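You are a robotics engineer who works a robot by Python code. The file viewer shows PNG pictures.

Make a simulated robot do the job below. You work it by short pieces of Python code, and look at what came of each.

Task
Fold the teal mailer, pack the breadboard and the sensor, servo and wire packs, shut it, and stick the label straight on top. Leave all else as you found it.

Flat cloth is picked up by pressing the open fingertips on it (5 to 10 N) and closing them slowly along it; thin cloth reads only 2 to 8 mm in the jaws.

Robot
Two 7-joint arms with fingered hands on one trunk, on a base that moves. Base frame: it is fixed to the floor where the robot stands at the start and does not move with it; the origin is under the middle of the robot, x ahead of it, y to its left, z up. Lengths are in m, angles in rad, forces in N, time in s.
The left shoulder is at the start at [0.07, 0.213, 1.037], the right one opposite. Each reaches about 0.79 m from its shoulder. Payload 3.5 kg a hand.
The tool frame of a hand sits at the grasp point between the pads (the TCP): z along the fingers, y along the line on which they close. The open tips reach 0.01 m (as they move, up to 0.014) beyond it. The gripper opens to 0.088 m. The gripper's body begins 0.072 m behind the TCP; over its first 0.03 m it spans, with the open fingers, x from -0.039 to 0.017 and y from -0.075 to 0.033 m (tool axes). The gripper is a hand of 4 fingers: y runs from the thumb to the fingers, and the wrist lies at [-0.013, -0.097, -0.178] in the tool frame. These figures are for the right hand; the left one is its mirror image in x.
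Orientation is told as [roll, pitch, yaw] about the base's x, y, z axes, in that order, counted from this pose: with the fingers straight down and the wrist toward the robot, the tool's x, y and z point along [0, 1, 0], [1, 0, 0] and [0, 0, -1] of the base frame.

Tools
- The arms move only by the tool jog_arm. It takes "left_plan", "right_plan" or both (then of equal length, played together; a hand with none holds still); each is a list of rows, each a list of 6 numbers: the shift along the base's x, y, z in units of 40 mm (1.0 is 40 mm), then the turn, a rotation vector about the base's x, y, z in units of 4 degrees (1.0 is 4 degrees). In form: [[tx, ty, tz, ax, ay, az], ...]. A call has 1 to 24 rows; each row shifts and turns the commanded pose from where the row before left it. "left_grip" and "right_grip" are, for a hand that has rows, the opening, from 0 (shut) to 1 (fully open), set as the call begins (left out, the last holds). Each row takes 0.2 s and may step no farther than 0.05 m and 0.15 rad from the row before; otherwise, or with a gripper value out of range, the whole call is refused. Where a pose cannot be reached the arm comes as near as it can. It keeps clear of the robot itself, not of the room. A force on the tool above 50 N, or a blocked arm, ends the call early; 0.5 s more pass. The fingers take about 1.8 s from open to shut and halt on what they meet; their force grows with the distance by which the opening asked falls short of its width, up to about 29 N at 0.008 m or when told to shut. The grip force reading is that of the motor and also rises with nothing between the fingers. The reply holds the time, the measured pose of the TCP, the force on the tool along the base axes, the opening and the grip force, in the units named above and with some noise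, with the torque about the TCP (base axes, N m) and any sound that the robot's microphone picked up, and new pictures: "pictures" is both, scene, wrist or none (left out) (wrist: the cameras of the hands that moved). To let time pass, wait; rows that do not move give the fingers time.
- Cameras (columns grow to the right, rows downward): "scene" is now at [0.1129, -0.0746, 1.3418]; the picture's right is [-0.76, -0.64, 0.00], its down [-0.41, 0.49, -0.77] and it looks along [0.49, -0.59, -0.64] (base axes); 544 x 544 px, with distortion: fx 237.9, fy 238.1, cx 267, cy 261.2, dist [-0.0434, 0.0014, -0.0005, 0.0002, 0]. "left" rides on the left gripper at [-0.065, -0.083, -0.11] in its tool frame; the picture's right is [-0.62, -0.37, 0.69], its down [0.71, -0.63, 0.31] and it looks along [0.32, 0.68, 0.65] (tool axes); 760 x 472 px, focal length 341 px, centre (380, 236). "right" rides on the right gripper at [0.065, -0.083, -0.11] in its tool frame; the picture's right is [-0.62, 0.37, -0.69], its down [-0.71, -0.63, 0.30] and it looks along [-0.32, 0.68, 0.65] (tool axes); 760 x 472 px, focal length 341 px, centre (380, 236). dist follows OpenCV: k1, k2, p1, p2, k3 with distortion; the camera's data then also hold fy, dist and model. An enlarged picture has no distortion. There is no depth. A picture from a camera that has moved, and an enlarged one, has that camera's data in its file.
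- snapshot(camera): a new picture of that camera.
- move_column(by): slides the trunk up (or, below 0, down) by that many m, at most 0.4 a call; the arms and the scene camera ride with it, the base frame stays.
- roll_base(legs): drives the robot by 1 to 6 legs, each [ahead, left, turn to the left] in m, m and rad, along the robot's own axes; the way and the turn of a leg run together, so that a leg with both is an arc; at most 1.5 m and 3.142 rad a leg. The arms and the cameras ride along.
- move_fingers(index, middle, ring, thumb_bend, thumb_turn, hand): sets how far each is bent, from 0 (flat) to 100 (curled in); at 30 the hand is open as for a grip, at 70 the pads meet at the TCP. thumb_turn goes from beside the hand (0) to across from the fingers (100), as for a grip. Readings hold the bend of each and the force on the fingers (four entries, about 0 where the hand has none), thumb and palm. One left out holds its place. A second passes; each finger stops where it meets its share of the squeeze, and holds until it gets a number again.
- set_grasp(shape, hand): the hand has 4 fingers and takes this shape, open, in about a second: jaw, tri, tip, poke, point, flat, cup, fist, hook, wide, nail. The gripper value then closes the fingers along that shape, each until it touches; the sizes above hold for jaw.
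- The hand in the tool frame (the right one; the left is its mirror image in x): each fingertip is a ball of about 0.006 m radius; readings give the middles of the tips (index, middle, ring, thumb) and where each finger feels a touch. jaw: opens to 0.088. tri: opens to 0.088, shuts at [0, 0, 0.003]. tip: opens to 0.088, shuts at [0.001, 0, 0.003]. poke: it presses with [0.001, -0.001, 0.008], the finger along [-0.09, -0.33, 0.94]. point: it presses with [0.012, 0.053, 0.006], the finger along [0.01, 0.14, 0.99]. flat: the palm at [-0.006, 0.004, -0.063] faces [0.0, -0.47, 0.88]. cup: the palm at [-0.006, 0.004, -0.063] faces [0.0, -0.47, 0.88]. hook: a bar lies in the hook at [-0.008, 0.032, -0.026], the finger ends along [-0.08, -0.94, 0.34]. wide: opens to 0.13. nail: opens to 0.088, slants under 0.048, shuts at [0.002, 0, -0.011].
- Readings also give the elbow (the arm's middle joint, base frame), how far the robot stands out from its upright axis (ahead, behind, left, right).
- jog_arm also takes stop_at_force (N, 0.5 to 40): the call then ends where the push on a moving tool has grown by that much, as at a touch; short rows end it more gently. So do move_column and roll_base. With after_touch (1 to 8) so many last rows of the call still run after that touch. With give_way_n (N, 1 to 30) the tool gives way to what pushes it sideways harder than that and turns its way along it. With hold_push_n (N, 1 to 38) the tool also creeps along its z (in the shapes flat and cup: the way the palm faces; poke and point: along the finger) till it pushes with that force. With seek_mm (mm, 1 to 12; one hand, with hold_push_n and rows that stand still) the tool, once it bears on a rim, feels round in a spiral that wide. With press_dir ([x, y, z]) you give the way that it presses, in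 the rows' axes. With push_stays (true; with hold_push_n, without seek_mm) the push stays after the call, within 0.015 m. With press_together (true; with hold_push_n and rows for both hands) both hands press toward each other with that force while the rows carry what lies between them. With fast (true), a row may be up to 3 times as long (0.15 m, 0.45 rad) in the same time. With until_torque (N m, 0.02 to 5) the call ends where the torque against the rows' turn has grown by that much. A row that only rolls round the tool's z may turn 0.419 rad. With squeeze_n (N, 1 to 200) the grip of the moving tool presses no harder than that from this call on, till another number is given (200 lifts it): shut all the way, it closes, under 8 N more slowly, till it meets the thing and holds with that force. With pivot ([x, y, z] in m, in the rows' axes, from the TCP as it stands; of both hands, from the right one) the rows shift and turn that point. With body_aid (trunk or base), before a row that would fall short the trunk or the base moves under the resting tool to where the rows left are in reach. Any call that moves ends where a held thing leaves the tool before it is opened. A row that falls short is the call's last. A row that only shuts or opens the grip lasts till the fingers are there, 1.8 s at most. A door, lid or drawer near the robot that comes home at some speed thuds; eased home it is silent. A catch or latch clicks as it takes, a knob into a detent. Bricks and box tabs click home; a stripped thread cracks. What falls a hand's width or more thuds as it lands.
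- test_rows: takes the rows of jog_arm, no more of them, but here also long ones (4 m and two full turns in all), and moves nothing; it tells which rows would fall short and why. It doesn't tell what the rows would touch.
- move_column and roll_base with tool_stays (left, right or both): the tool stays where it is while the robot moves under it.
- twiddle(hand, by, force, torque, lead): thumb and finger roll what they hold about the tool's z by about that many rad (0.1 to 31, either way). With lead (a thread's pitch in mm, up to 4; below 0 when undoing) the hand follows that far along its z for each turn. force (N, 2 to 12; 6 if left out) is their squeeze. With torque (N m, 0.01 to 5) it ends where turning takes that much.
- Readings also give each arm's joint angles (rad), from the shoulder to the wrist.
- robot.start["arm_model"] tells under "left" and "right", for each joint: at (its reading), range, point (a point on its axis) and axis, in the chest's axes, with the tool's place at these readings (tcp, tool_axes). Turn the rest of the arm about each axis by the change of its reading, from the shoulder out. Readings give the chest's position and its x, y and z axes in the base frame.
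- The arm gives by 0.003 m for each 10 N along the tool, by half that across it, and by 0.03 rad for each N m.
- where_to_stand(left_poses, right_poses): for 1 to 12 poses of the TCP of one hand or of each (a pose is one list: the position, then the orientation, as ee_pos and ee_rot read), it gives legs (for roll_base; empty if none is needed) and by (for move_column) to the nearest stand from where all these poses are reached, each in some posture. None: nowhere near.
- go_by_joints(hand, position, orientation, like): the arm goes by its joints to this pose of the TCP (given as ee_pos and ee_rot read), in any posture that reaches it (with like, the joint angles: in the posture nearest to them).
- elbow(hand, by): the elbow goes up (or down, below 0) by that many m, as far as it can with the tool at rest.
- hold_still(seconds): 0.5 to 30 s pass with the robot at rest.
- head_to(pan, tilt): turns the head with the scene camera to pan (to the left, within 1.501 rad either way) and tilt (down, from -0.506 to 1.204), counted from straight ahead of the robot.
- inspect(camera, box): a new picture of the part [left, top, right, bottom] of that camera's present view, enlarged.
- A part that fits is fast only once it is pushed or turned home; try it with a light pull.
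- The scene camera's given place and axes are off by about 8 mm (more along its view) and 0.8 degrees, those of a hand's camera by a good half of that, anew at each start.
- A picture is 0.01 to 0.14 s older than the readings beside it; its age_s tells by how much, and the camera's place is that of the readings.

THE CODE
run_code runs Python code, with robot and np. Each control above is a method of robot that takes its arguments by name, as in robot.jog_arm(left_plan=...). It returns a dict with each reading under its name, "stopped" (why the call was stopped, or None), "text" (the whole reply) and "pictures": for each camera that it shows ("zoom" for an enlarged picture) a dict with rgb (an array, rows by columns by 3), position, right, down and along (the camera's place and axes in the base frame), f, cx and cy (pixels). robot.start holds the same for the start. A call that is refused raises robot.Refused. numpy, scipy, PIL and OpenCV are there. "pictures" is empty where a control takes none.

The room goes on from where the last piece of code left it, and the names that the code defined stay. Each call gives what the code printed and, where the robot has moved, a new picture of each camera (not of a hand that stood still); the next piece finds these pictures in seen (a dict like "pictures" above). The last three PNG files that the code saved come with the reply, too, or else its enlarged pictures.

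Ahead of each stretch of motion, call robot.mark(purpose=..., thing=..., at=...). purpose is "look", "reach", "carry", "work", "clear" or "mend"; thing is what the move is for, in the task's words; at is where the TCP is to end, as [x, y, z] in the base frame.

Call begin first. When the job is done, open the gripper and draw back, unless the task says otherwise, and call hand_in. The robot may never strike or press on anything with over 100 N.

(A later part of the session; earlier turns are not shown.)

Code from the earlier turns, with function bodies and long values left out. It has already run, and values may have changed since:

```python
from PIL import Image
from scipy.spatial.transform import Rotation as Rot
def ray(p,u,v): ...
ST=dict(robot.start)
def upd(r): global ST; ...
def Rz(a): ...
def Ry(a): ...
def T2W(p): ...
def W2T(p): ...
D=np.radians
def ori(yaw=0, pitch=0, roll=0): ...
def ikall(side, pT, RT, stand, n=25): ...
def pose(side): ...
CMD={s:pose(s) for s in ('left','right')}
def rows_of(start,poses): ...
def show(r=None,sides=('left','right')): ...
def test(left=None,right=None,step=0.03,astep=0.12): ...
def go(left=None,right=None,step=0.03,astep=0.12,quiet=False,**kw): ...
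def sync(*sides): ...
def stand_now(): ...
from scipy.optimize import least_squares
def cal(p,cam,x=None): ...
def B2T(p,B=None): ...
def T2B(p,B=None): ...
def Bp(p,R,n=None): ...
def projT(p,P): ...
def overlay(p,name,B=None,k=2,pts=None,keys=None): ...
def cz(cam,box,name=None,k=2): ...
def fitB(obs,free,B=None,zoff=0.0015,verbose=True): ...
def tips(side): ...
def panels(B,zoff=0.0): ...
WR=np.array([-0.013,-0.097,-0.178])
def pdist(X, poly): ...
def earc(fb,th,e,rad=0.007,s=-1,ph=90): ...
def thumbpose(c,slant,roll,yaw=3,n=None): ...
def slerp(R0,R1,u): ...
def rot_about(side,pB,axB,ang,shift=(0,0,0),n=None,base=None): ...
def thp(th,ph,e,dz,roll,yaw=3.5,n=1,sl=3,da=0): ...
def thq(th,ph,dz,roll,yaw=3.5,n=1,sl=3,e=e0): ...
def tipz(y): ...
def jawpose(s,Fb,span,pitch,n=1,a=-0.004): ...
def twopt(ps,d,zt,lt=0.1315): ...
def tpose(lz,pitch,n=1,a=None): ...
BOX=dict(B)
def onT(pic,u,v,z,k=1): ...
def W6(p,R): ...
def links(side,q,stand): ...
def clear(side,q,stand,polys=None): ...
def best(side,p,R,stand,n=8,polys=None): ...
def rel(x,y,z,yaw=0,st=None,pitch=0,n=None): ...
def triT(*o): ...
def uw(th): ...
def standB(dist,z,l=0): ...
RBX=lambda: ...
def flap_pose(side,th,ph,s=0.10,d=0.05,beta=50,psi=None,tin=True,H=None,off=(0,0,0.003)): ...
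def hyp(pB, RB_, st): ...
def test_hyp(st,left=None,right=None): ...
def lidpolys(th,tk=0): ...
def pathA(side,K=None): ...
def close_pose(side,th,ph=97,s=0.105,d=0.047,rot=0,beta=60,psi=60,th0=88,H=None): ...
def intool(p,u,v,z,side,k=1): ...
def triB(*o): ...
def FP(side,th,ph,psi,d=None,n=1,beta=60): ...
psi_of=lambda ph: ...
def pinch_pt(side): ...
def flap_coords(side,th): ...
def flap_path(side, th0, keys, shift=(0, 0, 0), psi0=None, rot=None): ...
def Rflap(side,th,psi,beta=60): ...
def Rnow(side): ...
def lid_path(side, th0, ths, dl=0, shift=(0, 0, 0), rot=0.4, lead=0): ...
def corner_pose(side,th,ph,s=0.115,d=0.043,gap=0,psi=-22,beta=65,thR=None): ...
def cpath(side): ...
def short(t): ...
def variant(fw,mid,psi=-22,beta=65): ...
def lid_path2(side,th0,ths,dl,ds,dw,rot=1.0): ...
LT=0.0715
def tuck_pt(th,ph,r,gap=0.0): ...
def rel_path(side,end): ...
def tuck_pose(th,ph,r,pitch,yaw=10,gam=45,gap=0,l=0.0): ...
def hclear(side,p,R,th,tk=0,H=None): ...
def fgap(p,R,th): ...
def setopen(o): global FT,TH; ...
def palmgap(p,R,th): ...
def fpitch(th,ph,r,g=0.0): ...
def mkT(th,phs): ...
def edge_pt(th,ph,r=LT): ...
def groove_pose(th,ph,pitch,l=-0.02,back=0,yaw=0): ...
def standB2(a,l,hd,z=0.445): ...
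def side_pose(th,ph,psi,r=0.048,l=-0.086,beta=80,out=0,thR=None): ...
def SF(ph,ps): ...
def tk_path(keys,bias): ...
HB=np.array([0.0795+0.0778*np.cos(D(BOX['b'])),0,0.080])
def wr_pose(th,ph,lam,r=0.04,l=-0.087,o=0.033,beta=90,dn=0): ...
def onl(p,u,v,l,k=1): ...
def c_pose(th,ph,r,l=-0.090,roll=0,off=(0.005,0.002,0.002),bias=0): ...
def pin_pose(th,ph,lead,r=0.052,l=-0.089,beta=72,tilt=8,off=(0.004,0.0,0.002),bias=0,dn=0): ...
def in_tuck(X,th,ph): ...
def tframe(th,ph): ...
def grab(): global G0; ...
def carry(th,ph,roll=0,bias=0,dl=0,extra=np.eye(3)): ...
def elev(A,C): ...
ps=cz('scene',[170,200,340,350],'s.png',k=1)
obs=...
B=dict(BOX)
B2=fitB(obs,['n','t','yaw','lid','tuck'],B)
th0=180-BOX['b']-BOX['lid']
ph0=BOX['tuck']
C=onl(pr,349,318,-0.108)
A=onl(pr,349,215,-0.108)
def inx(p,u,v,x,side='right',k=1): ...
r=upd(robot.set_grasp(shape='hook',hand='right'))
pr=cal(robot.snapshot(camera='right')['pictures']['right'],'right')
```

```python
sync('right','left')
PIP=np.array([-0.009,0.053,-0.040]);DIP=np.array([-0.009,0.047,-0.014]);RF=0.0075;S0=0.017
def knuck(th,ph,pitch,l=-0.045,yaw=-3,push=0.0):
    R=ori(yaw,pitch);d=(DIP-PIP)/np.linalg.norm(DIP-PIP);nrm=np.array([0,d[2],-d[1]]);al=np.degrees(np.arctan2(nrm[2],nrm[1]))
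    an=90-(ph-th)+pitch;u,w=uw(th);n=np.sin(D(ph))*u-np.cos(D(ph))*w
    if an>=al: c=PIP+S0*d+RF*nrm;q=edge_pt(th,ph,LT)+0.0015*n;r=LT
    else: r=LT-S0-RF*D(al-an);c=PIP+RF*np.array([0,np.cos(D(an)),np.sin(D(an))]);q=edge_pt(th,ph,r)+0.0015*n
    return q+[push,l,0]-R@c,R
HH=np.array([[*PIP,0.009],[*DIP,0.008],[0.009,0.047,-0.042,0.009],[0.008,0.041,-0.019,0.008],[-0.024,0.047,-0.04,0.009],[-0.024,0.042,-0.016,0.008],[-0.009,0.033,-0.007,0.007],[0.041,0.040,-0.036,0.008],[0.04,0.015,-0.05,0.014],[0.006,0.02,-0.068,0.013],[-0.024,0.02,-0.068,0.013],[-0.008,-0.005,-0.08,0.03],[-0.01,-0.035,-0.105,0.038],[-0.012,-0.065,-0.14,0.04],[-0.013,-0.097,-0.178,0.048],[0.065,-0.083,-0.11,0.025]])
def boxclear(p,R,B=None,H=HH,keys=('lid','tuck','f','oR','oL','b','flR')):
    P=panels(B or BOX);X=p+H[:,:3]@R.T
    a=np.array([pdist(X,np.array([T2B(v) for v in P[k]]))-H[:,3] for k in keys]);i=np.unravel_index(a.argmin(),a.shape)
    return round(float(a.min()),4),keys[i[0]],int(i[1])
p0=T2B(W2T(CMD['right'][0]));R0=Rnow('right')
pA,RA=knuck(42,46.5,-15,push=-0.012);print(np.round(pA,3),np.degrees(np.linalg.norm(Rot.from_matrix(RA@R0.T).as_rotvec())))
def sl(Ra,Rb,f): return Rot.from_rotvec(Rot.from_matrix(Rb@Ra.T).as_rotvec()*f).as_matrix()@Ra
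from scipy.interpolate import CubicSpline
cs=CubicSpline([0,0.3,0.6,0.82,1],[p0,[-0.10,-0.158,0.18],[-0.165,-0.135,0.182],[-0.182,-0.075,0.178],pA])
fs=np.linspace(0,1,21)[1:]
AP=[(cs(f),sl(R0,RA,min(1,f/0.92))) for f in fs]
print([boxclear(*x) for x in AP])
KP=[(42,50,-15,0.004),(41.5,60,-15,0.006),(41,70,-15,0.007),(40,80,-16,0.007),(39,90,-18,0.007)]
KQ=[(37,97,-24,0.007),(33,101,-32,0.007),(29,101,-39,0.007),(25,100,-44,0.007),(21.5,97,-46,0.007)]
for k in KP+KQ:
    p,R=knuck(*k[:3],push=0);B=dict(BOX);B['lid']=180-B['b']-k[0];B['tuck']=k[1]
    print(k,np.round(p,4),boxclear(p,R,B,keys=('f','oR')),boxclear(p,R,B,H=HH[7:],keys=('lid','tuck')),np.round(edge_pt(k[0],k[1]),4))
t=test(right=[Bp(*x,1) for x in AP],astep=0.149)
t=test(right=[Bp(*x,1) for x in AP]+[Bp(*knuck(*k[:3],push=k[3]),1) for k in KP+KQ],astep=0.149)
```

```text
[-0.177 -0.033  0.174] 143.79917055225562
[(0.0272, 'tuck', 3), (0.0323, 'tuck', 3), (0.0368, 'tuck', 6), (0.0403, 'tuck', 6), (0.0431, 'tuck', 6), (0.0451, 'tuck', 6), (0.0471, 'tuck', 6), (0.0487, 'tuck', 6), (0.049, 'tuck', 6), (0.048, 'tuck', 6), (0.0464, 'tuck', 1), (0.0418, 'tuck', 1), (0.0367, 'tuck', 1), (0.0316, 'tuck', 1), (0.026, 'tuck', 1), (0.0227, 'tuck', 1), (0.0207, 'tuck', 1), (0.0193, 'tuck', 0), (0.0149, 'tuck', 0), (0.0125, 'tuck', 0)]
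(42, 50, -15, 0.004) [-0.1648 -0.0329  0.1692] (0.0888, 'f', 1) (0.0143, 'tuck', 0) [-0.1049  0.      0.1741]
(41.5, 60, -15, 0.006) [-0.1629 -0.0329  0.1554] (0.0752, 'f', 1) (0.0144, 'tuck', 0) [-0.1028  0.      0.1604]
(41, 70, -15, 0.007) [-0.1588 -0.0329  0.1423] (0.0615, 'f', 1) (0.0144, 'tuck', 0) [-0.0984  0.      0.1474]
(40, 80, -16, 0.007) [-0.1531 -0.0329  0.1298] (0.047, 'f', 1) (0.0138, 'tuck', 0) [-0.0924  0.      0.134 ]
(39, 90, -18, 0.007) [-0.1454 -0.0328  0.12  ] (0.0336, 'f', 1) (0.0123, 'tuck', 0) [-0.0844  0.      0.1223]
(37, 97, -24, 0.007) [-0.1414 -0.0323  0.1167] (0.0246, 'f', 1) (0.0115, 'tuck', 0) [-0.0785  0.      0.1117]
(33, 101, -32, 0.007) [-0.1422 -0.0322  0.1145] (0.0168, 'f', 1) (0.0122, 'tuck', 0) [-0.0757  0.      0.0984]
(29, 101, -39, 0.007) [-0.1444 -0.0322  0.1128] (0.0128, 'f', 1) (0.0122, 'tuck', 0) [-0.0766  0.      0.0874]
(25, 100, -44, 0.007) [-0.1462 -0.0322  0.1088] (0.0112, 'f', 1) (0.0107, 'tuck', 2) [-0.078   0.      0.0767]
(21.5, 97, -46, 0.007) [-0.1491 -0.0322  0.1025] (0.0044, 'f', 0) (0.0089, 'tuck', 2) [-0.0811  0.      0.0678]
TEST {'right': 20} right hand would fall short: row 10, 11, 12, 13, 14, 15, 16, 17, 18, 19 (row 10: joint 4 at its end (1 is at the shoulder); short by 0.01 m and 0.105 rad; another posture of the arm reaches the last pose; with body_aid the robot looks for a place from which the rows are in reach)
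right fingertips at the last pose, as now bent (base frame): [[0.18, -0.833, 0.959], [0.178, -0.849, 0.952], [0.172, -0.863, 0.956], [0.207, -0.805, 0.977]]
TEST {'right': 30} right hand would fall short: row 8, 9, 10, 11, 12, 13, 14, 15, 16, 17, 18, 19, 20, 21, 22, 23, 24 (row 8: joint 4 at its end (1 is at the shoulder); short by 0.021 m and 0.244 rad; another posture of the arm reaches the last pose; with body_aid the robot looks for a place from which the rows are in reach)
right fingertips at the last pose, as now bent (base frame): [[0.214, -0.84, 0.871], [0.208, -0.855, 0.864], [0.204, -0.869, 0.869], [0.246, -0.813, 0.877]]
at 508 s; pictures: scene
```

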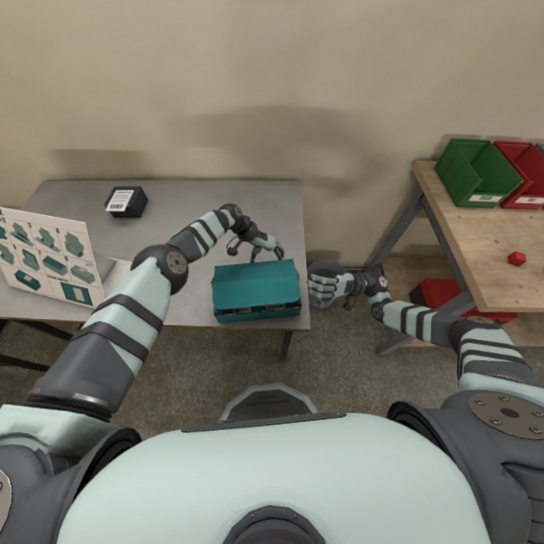

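```python
print(stand_now(),WR)
```

```text
(np.float64(-0.3598668938652215), np.float64(0.1114353724279506), np.float64(6.636562271017229)) [-0.013 -0.097 -0.178]
at 508 s; pictures: none, as the robot has not moved
```

```python
print([k for k in ST if 'chest' in k],[ST[k] for k in ST if 'chest' in k])
chz=W2T(ST[[k for k in ST if 'chest' in k][0]])[2] if not isinstance(ST[[k for k in ST if 'chest' in k][0]],dict) else None
STD=(*stand_now(),chz if chz else 0.445);print(STD)
L=links('right',np.array(ST['right_joint angles']),STD);print(np.round([T2B(x) for x in L],3))
SH=T2B(L[0]);q=np.array(ST['right_joint angles']);q[3]=2.513;L2=links('right',q,STD);print('dmin',np.linalg.norm(L2[2]-L2[0]),np.linalg.norm(L2[3]-L2[0]))
print('wrist in tool',np.round(R0.T@(T2B(L[2])-p0),3),np.round(R0.T@(T2B(L[3])-p0),3))
WT=R0.T@(T2B(L[2])-p0)
print([round(float(np.linalg.norm(p+R@WT-SH)),3) for p,R in AP],[round(float(np.linalg.norm(p+R@WT-SH)),3) for p,R in [knuck(*k[:3]) for k in KP+KQ]])
for k in [(42,47,-15),(39,90,-18),(21.5,97,-46)]:
    p,R=knuck(*k);s=ikall('right',B2T(p),Rz(D(BOX['yaw']))@R,STD,12);print(k,[(round(m,2),np.round(q,2).tolist(),np.round(e,2).tolist()) for m,q,e in s[:3]])
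```

```text
['chest position', 'chest axes'] [[-0.1214, -0.738, 1.228], [[0.9739, -0.2268, -0.0035], [0.2268, 0.9739, 0.0013], [0.0031, -0.002, 1.0]]]
(np.float64(-0.3598668938652215), np.float64(0.1114353724279506), np.float64(6.636562271017229), np.float64(0.44849999999999995))
[[-0.404 -0.206  0.449]
 [-0.269 -0.401  0.272]
 [-0.064 -0.322  0.125]
 [-0.066 -0.272  0.147]
 [-0.08  -0.182  0.183]
 [-0.095 -0.236  0.077]]
dmin 0.23719090368660856 0.1911978471994155
wrist in tool [-0.011 -0.088 -0.177] [-0.01  -0.055 -0.133]
[0.463, 0.439, 0.413, 0.386, 0.359, 0.33, 0.302, 0.273, 0.246, 0.221, 0.198, 0.181, 0.17, 0.168, 0.176, 0.192, 0.214, 0.239, 0.255, 0.263] [0.273, 0.279, 0.287, 0.298, 0.312, 0.331, 0.352, 0.371, 0.386, 0.393]
(42, 47, -15) [(np.float64(0.12), [1.93, 0.05, 1.21, 2.4, 1.34, 0.27, 0.79], [0.01, -0.04, 0.55]), (np.float64(0.11), [1.98, 0.03, 1.17, 2.4, 1.29, 0.26, 0.79], [0.0, -0.04, 0.56]), (np.float64(0.11), [2.06, -0.01, 1.1, 2.4, 1.17, 0.26, 0.8], [-0.01, -0.03, 0.58])]
(39, 90, -18) [(np.float64(0.28), [1.98, -0.05, 0.89, 2.24, 0.96, 0.33, 0.61], [0.0, -0.02, 0.55]), (np.float64(0.28), [1.98, -0.05, 0.88, 2.24, 0.96, 0.33, 0.62], [0.0, -0.02, 0.55]), (np.float64(0.08), [1.68, 0.14, 1.19, 2.21, 1.38, 0.41, 0.54], [0.03, -0.07, 0.47])]
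(21.5, 97, -46) [(np.float64(0.52), [1.77, 0.16, 0.97, 1.87, 0.95, -0.19, 0.13], [0.02, -0.08, 0.49]), (np.float64(0.5), [1.86, 0.1, 0.84, 1.89, 0.8, -0.23, 0.18], [0.02, -0.06, 0.52]), (np.float64(0.37), [1.98, -0.03, 0.65, 1.91, 0.54, -0.29, 0.28], [0.01, -0.03, 0.55])]
at 508 s; pictures: none, as the robot has not moved
```

```python
from scipy.spatial.transform import RotationSpline
def swing(p1,R1,p2,R2,n=22):
    ts=[0,0.45,0.78,1];c=CubicSpline(ts,[p0,p1,p2,pA],bc_type='natural');rs=RotationSpline(ts,Rot.from_matrix(np.array([R0,R1,R2,RA])))
    return [(c(f),rs(f).as_matrix()) for f in np.linspace(0,1,n+1)[1:]]
cands=[]
for yw in (60,80,100):
  for pt,rl in ((-10,10),(-25,20),(0,0),(-15,25)):
    for p1 in ([-0.085,-0.15,0.2],[-0.115,-0.15,0.19]):
        A=swing(p1,ori(yw,pt,0)@Ry(D(rl)),[-0.16,-0.085,0.19],ori(22,-24))
        dm=min(np.linalg.norm(p+R@WT-SH) for p,R in A);cl=min(boxclear(*x)[0] for x in A[:-1])
        ang=[np.linalg.norm(Rot.from_matrix(b[1]@a[1].T).as_rotvec()) for a,b in zip([(p0,R0)]+A,A)]
        cands.append((yw,pt,rl,p1,A));print(len(cands)-1,yw,pt,rl,p1,round(dm,3),cl,round(np.degrees(sum(ang))),round(max(ang),3))
```

```text
0 60 -10 10 [-0.085, -0.15, 0.2] 0.26 -0.0026 178 0.216
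1 60 -10 10 [-0.115, -0.15, 0.19] 0.261 -0.0035 178 0.216
2 60 -25 20 [-0.085, -0.15, 0.2] 0.259 -0.0064 193 0.263
3 60 -25 20 [-0.115, -0.15, 0.19] 0.26 -0.0073 193 0.263
4 60 0 0 [-0.085, -0.15, 0.2] 0.261 -0.0013 171 0.183
5 60 0 0 [-0.115, -0.15, 0.19] 0.261 -0.0021 171 0.183
6 60 -15 25 [-0.085, -0.15, 0.2] 0.26 -0.0036 190 0.246
7 60 -15 25 [-0.115, -0.15, 0.19] 0.261 -0.0077 190 0.246
8 80 -10 10 [-0.085, -0.15, 0.2] 0.26 -0.0027 192 0.206
9 80 -10 10 [-0.115, -0.15, 0.19] 0.261 -0.0037 192 0.206
10 80 -25 20 [-0.085, -0.15, 0.2] 0.258 -0.0065 206 0.254
11 80 -25 20 [-0.115, -0.15, 0.19] 0.26 -0.0076 206 0.254
12 80 0 0 [-0.085, -0.15, 0.2] 0.261 -0.0013 183 0.17
13 80 0 0 [-0.115, -0.15, 0.19] 0.261 -0.0019 183 0.17
14 80 -15 25 [-0.085, -0.15, 0.2] 0.259 -0.0041 203 0.239
15 80 -15 25 [-0.115, -0.15, 0.19] 0.261 -0.0079 203 0.239
16 100 -10 10 [-0.085, -0.15, 0.2] 0.26 -0.0028 210 0.207
17 100 -10 10 [-0.115, -0.15, 0.19] 0.261 -0.0035 210 0.207
18 100 -25 20 [-0.085, -0.15, 0.2] 0.258 -0.0066 223 0.251
19 100 -25 20 [-0.115, -0.15, 0.19] 0.259 -0.0077 223 0.251
20 100 0 0 [-0.085, -0.15, 0.2] 0.261 -0.0014 200 0.219
21 100 0 0 [-0.115, -0.15, 0.19] 0.261 -0.0017 200 0.219
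22 100 -15 25 [-0.085, -0.15, 0.2] 0.259 -0.0047 220 0.241
23 100 -15 25 [-0.115, -0.15, 0.19] 0.26 -0.0076 220 0.241
at 508 s; pictures: none, as the robot has not moved
```

```python
cands=[]
for yw,pt,rl in ((45,5,5),(60,0,0),(45,15,10),(60,10,10),(75,5,0)):
    A=swing([-0.12,-0.16,0.19],ori(yw,pt,0)@Ry(D(rl)),[-0.182,-0.088,0.186],ori(14,-22),24)
    dm=min(np.linalg.norm(p+R@WT-SH) for p,R in A);cl=min(boxclear(*x)[0] for x in A[:-1])
    ang=[np.linalg.norm(Rot.from_matrix(b[1]@a[1].T).as_rotvec()) for a,b in zip([(p0,R0)]+A,A)]
    cands.append(A);print(len(cands)-1,yw,pt,rl,round(dm,3),cl,round(np.degrees(sum(ang))),round(max(ang),3))
    t=robot.test_rows(right_plan=rows_of(CMD['right'],[Bp(*x) for x in A]));print(short(t['text'])[:400])
```

```text
0 45 5 5 0.238 0.0112 162 0.174
right hand would fall short: row 12, 13, 14, 15, 16, 17, 18, 19, 20, 21, 22, 23, 24 (row 12: joint 4 at its end (1 is at the shoulder); short by 0.007 m and 0.07 rad; ano
1 60 0 0 0.242 0.0092 169 0.167
right hand would fall short: row 15, 16, 17, 18, 19, 20, 21 (row 15: joint 4 at its end (1 is at the shoulder); short by 0.015 m and 0.122 rad; another posture of the arm
2 45 15 10 0.229 0.0131 162 0.156
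right hand would fall short: row 12, 13, 14, 15, 16, 17, 18, 19, 20, 21, 22, 23, 24 (row 12: joint 4 at its end (1 is at the shoulder); short by 0.003 m and 0.035 rad; an
3 60 10 10 0.24 0.0103 169 0.155
right hand would fall short: row 15, 16, 17, 18, 19, 20, 21, 22, 23, 24 (row 15: joint 4 at its end (1 is at the shoulder); short by 0.011 m and 0.105 rad; another postur
4 75 5 0 0.241 0.0107 176 0.166
right hand would fall short: row 15, 16, 17, 18, 19, 20, 21, 22 (row 15: joint 4 at its end (1 is at the shoulder); short by 0.008 m and 0.087 rad; another posture of the
at 508 s; pictures: scene
```

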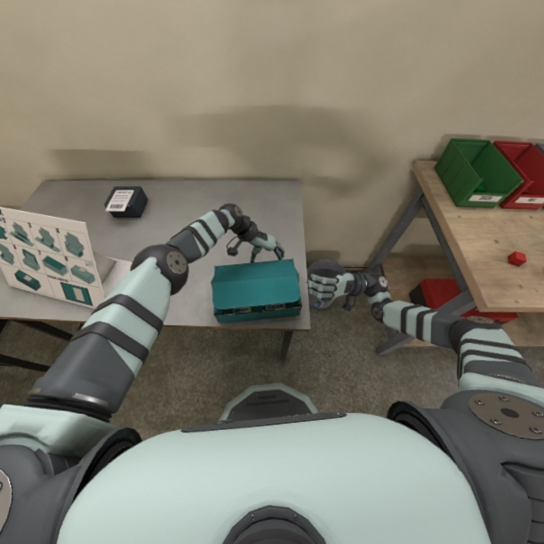

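```python
pA,RA=knuck(42,46.5,-23,l=-0.042,push=-0.012);print(np.round(pA,3))
cands=[]
for yw,pt,rl,p2,pt2 in ((60,-10,0,-0.185,-36),(70,-5,0,-0.185,-38),(55,-15,5,-0.183,-34),(80,0,0,-0.183,-36)):
    A=swing([-0.115,-0.16,0.195],ori(yw,pt,0)@Ry(D(rl)),[p2,-0.088,0.198],ori(16,pt2),24)
    dm=min(np.linalg.norm(p+R@WT-SH) for p,R in A);cl=min(boxclear(*x)[0] for x in A[:-1])
    ang=[np.linalg.norm(Rot.from_matrix(b[1]@a[1].T).as_rotvec()) for a,b in zip([(p0,R0)]+A,A)]
    cands.append(A);print(len(cands)-1,yw,pt,rl,round(dm,3),cl,round(np.degrees(sum(ang))),round(max(ang),3))
    t=robot.test_rows(right_plan=rows_of(CMD['right'],[Bp(*x) for x in A]));print(short(t['text'])[:400])
```

```text
[-0.177 -0.03   0.182]
0 60 -10 0 0.278 0.0077 183 0.181
every row is in reach
1 70 -5 0 0.279 0.0078 188 0.165
every row is in reach
2 55 -15 5 0.276 0.008 181 0.202
every row is in reach
3 80 0 0 0.279 0.0105 190 0.185
every row is in reach
at 508 s; pictures: scene
```

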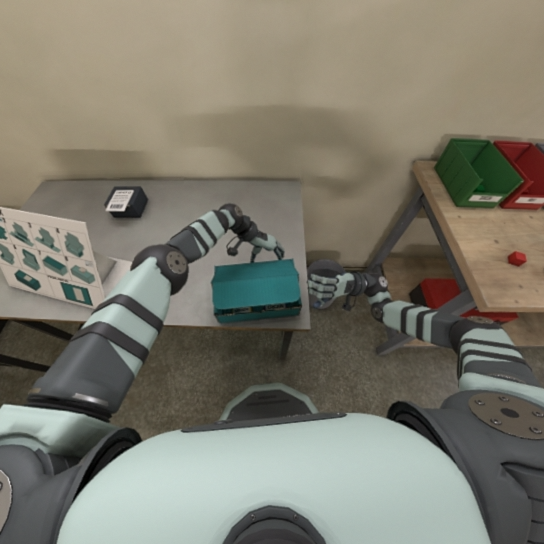

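```python
A=swing([-0.118,-0.16,0.195],ori(70,-5,0),[-0.189,-0.088,0.198],ori(16,-36),120)
def resample(start,A,n,wp=0.045,wa=0.14):
    S=[start]+A;d=[max(np.linalg.norm(b[0]-a[0])/wp,np.linalg.norm(Rot.from_matrix(b[1]@a[1].T).as_rotvec())/wa) for a,b in zip(S,S[1:])]
    c=np.r_[0,np.cumsum(d)];out=[]
    for x in np.linspace(0,c[-1],n+1)[1:]:
        i=min(np.searchsorted(c,x-1e-9),len(S)-1);f=(x-c[i-1])/(c[i]-c[i-1]);out.append((S[i-1][0]+(S[i][0]-S[i-1][0])*f,sl(S[i-1][1],S[i][1],f)))
    return out,c[-1]/n
AP,u=resample((p0,R0),A,24);print(u,[boxclear(*x)[0] for x in AP])
t=robot.test_rows(right_plan=rows_of(CMD['right'],[Bp(*x) for x in AP]));print(short(t['text'])[:400])
if 'every row' in t['text'] and u<1.06:
    robot.mark(purpose='reach',thing='tuck of the teal mailer',at=[float(x) for x in T2W(B2T(pA))])
    r=go(right=[Bp(*x,1) for x in AP],astep=0.149,step=0.049)
    print(np.round(tips('right'),4))
    ps=cz('scene',[170,200,340,350],'s.png',k=1)
```

```text
0.9664187257215068 [0.026, 0.0286, 0.0307, 0.0321, 0.033, 0.0333, 0.0332, 0.0326, 0.0315, 0.029, 0.0254, 0.0217, 0.0184, 0.0152, 0.0123, 0.0106, 0.012, 0.0155, 0.0162, 0.0159, 0.017, 0.017, 0.0146, 0.011]
every row is in reach
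right T [-0.0677  0.1171  0.1807] rpy [ 0.3 23.   5.1] err [-0.8  2.3 -1.3] F [ 0.3 -0.1 -0.4] w 0.04 ff [0.0, 0.1, 0.0, 0.0, 0.0, 0.0] q [2.08 0.05 1.15 2.39 1.1  0.1  0.72] elb [-0.   -0.05  0.58]
  + right joints allow a turn about the tool's z of [1.222, -3.665]
[[-0.1466 -0.0216  0.1828]
 [-0.1465 -0.0376  0.1757]
 [-0.15   -0.0533  0.1829]
 [-0.1255  0.0109  0.1975]]
at 515 s; pictures: scene, right, s.png
```

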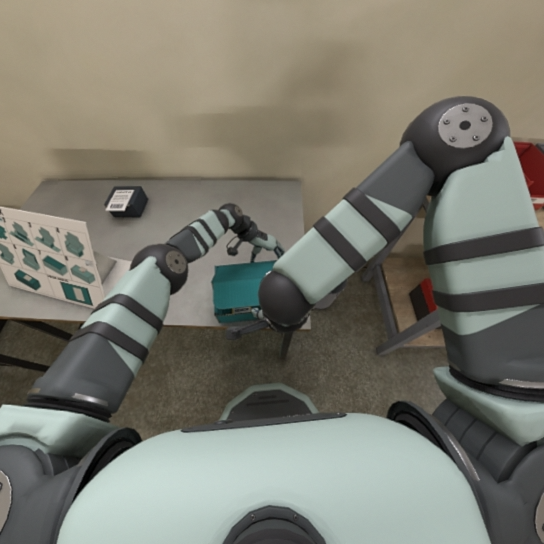

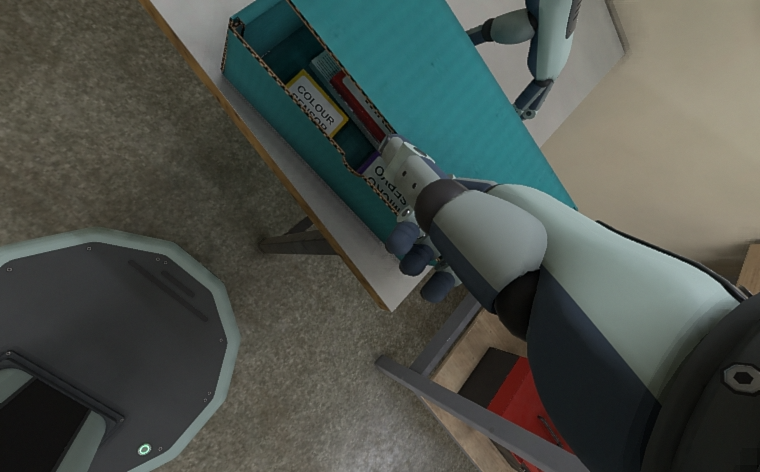

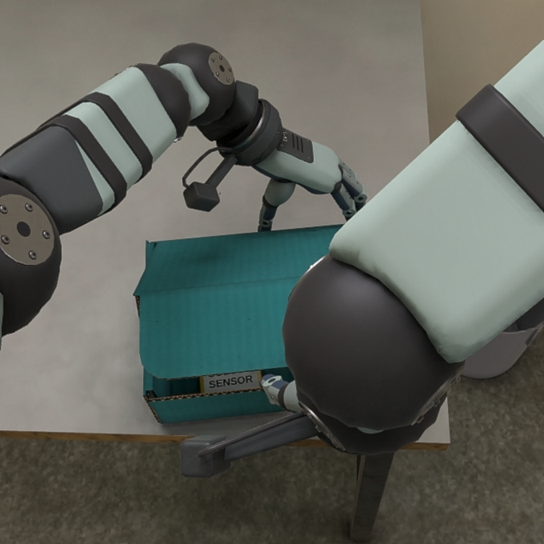

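```python
pr=cal(seen['right'],'right')
def line_az(obs,x0):
    def res(x):
        o=[]
        for p,k,uv in obs:
            A=projT(p,B2T([x[0],-0.05,x[1]]))[0];C=projT(p,B2T([x[0],0.09,x[1]]))[0];d=(C-A)/np.linalg.norm(C-A);e=np.array(uv)/k-A
            o.append(d[0]*e[1]-d[1]*e[0])
        return o
    s=least_squares(res,x0,x_scale=0.001);return np.round(s.x,4),np.round(s.fun,1)
z=cz('right',[210,0,450,210],'z.png',k=1)
print(line_az([(ps,1,(175,376)),(ps,1,(280,367)),(pr,1,(292,3)),(pr,1,(384,124))],[-0.105,0.177]),edge_pt(42,46.5))
overlay(pr,'o2.png',BOX,k=2,keys=['lid','tuck','f'])
```

```text
(array([-0.1035,  0.172 ]), array([ 0.7, -0.7,  1.8, -2.1])) [-0.1054  0.      0.1784]
at 515 s; pictures: z.png, o2.png
```

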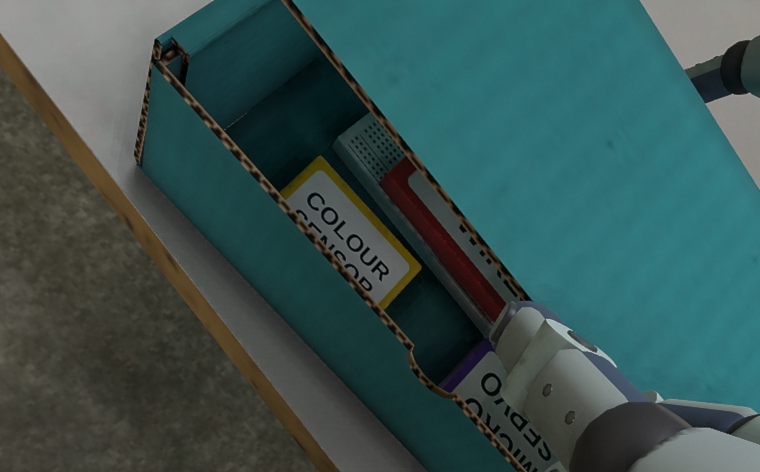

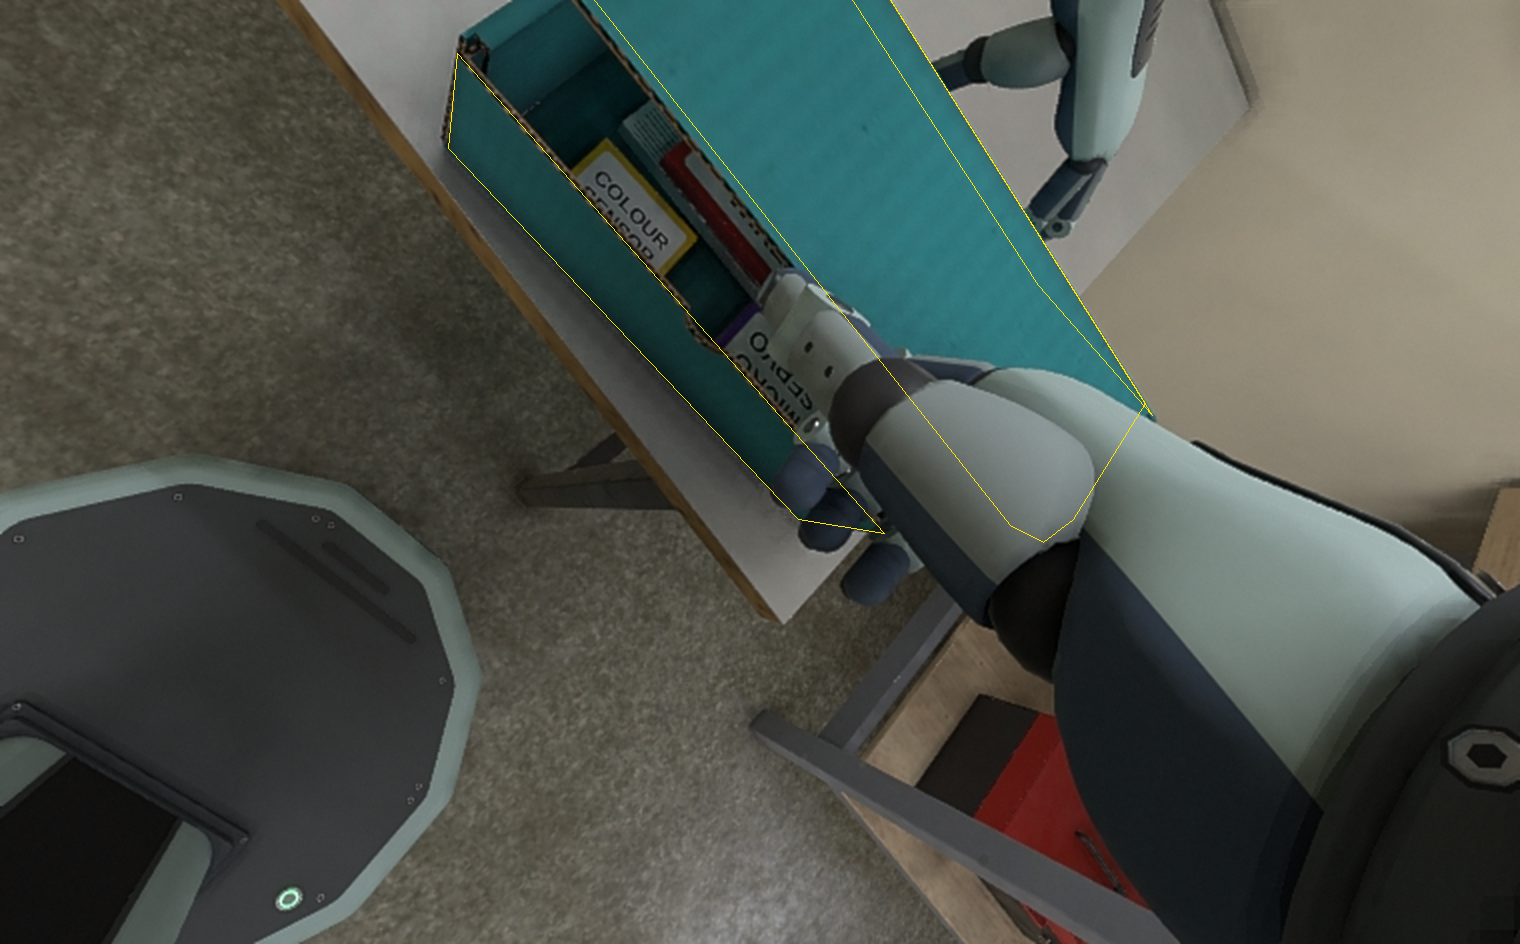

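```python
W=[Bp(*knuck(42,49.5,-23,l=-0.042,push=0.0),2),Bp(*knuck(42,51,-23,l=-0.042,push=0.007),2),Bp(*knuck(41.7,56,-23,l=-0.042,push=0.009),2)]
robot.mark(purpose='work',thing='tuck of the teal mailer',at=[float(x) for x in W[-1][0]])
r=go(right=W,stop_at_force=6)
show(sides=('left',));print(np.round(tips('left'),4),ST['right_fingertips'])
ps=cz('scene',[170,200,340,350],'s.png',k=1)
```

```text
right T [-0.0457  0.1169  0.1698] rpy [ 0.4 22.7  5.1] err [-0.9 -0.7  0.5] F [-1.5  0.4  0.4] w 0.0399 ff [0.1, 1.7, 0.0, 0.0, 0.1, 0.1] q [2.03 0.08 1.1  2.31 1.09 0.13 0.6 ] elb [ 0.01 -0.06  0.57]
  + left_touch [[-0.0102, 0.0462, 0.0045], None, None, None]
  + right_touch [None, [-0.0073, 0.0535, -0.018], None, None]
  + right joints allow a turn about the tool's z of [1.047, -3.665]
left T [0.2063 0.1423 0.0618] rpy [ -7.6   0.5 -84.7] err [1.8 0.4 1.1] F [ 1.  -0.2  0.1] w 0.0773 ff [0.5, 0.1, 0.1, 0.0, 0.0, 0.0] q [ 1.4  -0.13  0.57  0.48 -0.1  -0.99 -1.43] elb [-0.03  0.31  0.37]
[[ 0.0891 -0.0837  0.0586]
 [ 0.1039 -0.0831  0.0568]
 [ 0.1172 -0.0848  0.0586]
 [ 0.0989  0.0081  0.06  ]] [[0.0072, 0.0278, -0.014], [-0.008, 0.031, -0.0085], [-0.0246, 0.0258, -0.0135], [0.0407, 0.0402, -0.035]]
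at 516 s; pictures: scene, right, s.png
```

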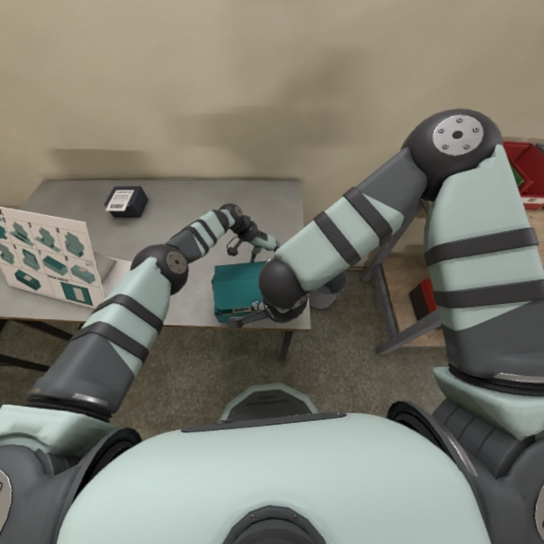

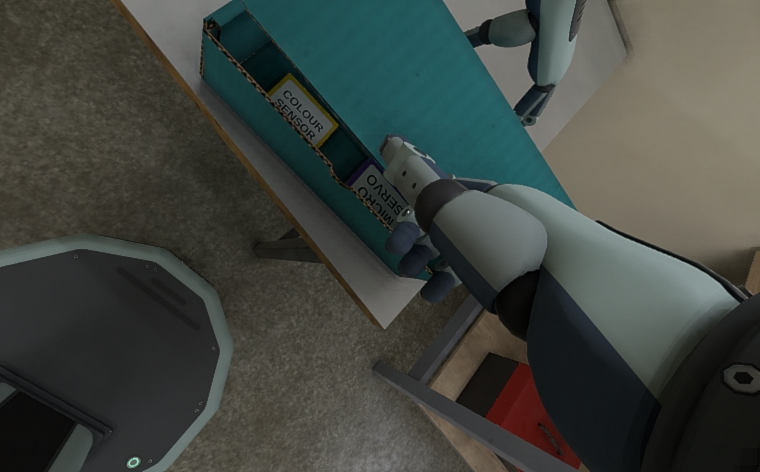

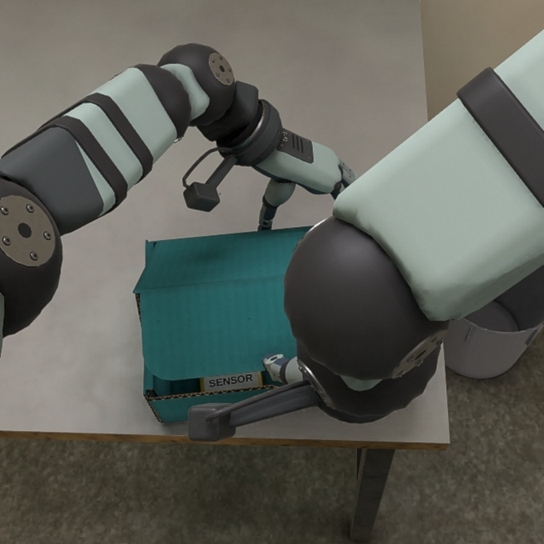

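```python
PIP=np.array([-0.008,0.051,-0.040]);DIP=np.array([-0.008,0.045,-0.0145]);S0=0.0205
print(np.round(knuck(41.7,56,-23,l=-0.042,push=0.004)[0],4),np.round(T2B(W2T(CMD['right'][0])),4))
KP=[(41.5,63,-22,0.006),(41,72,-21,0.008),(40,81,-21,0.010),(39,90,-22,0.011)]
W=[Bp(*knuck(*k[:3],l=-0.042,push=k[3]),2) for k in KP]
robot.mark(purpose='work',thing='tuck of the teal mailer',at=[float(x) for x in W[-1][0]])
r=go(right=W,stop_at_force=14)
show(sides=('left',));print(np.round(tips('left'),4),ST['right_fingertips'])
ps=cz('scene',[170,200,340,350],'s.png',k=1)
```

```text
[-0.1563 -0.0311  0.1713] [-0.1552 -0.0298  0.1693]
right T [-0.0203  0.1183  0.1266] rpy [ 0.1 21.7  4.6] err [ 0.  -1.4  0.3] F [-2.6 -1.8  2.1] w 0.0399 ff [0.0, 3.4, 0.0, 0.1, 0.0, 0.1] q [1.92 0.05 0.99 2.18 1.05 0.24 0.5 ] elb [ 0.02 -0.05  0.53]
  + left_touch [[-0.0093, 0.0462, 0.0045], None, None, None]
  + right_touch [None, [-0.0082, 0.0607, -0.0352], None, None]
  + right joints allow a turn about the tool's z of [0.698, -3.665]
left T [0.2062 0.1422 0.0619] rpy [ -7.4   0.5 -84.6] err [1.7 0.4 1.2] F [2.1 0.1 0.7] w 0.0778 ff [1.6, 0.0, 0.0, 0.0, 0.1, 0.0] q [ 1.4  -0.13  0.57  0.48 -0.1  -0.99 -1.43] elb [-0.03  0.31  0.37]
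[[ 0.0891 -0.0838  0.0587]
 [ 0.1039 -0.0831  0.057 ]
 [ 0.1172 -0.0848  0.0587]
 [ 0.0987  0.008   0.06  ]] [[0.0072, 0.0278, -0.014], [-0.0093, 0.0307, -0.0083], [-0.0246, 0.0258, -0.0135], [0.0407, 0.0402, -0.035]]
at 519 s; pictures: scene, right, s.png
```

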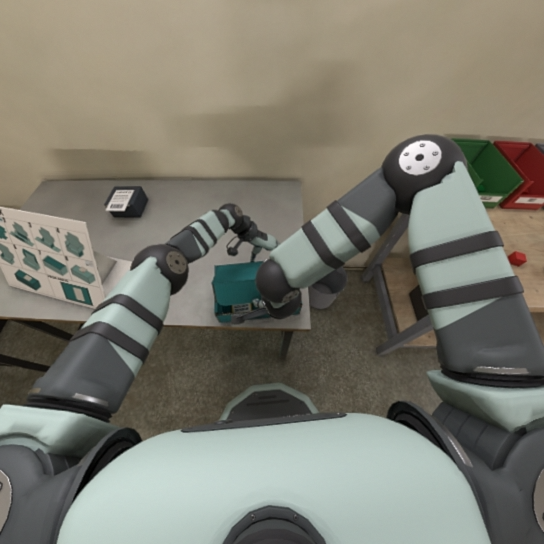

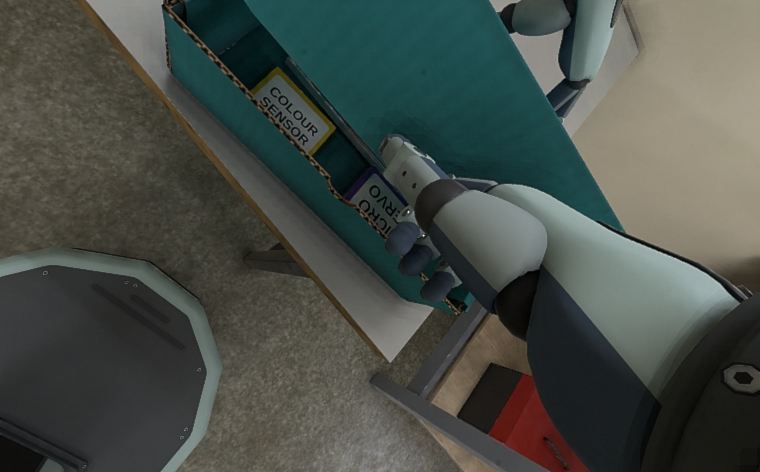

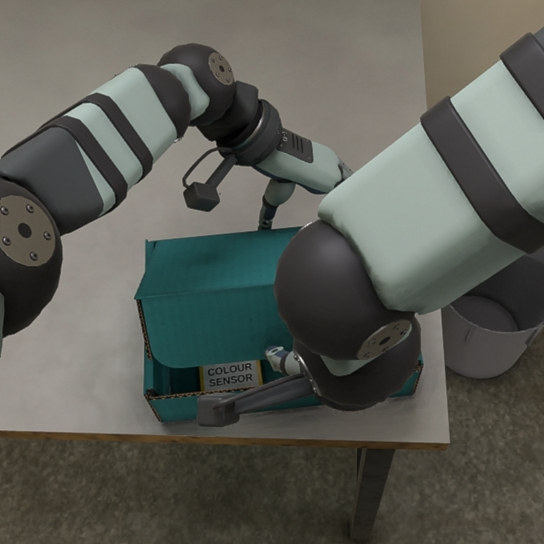

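```python
pr=cal(seen['right'],'right')
z=cz('right',[150,0,400,200],'z.png',k=1)
print('crease',line_az([(ps,1,(140,297.5)),(ps,1,(270,284.5)),(pr,1,(493,3)),(pr,1,(623,230))],[-0.04,0.177]))
print('edge',line_az([(ps,1,(175,368)),(ps,1,(262,360.5)),(pr,1,(287,55)),(pr,1,(380,160))],[-0.075,0.12]))
print('wall',line_az([(ps,1,(155,399)),(ps,1,(195,395)),(pr,1,(185,27)),(pr,1,(300,152))],[-0.0855,0.079]))
p,R=pose('right');print(np.round(T2B(W2T(p+R@np.array(ST['right_touch'][1]))),4))
B=dict(BOX);B['lid']=180-B['b']-39;B['tuck']=100
overlay(pr,'o2.png',B,k=2,keys=['lid','tuck','f']);overlay(ps,'o.png',B,k=2,keys=['lid','tuck','f'])
```

```text
crease (array([-0.0399,  0.1868]), array([-0.4,  0.4,  0.6, -0.8]))
edge (array([-0.0778,  0.1273]), array([ 0.5, -0.5, -1.1,  1.3]))
wall (array([-0.0967,  0.1122]), array([-0. ,  0. ,  1.2, -1.3]))
[-0.0619 -0.0443  0.1369]
at 519 s; pictures: z.png, o2.png, o.png
```

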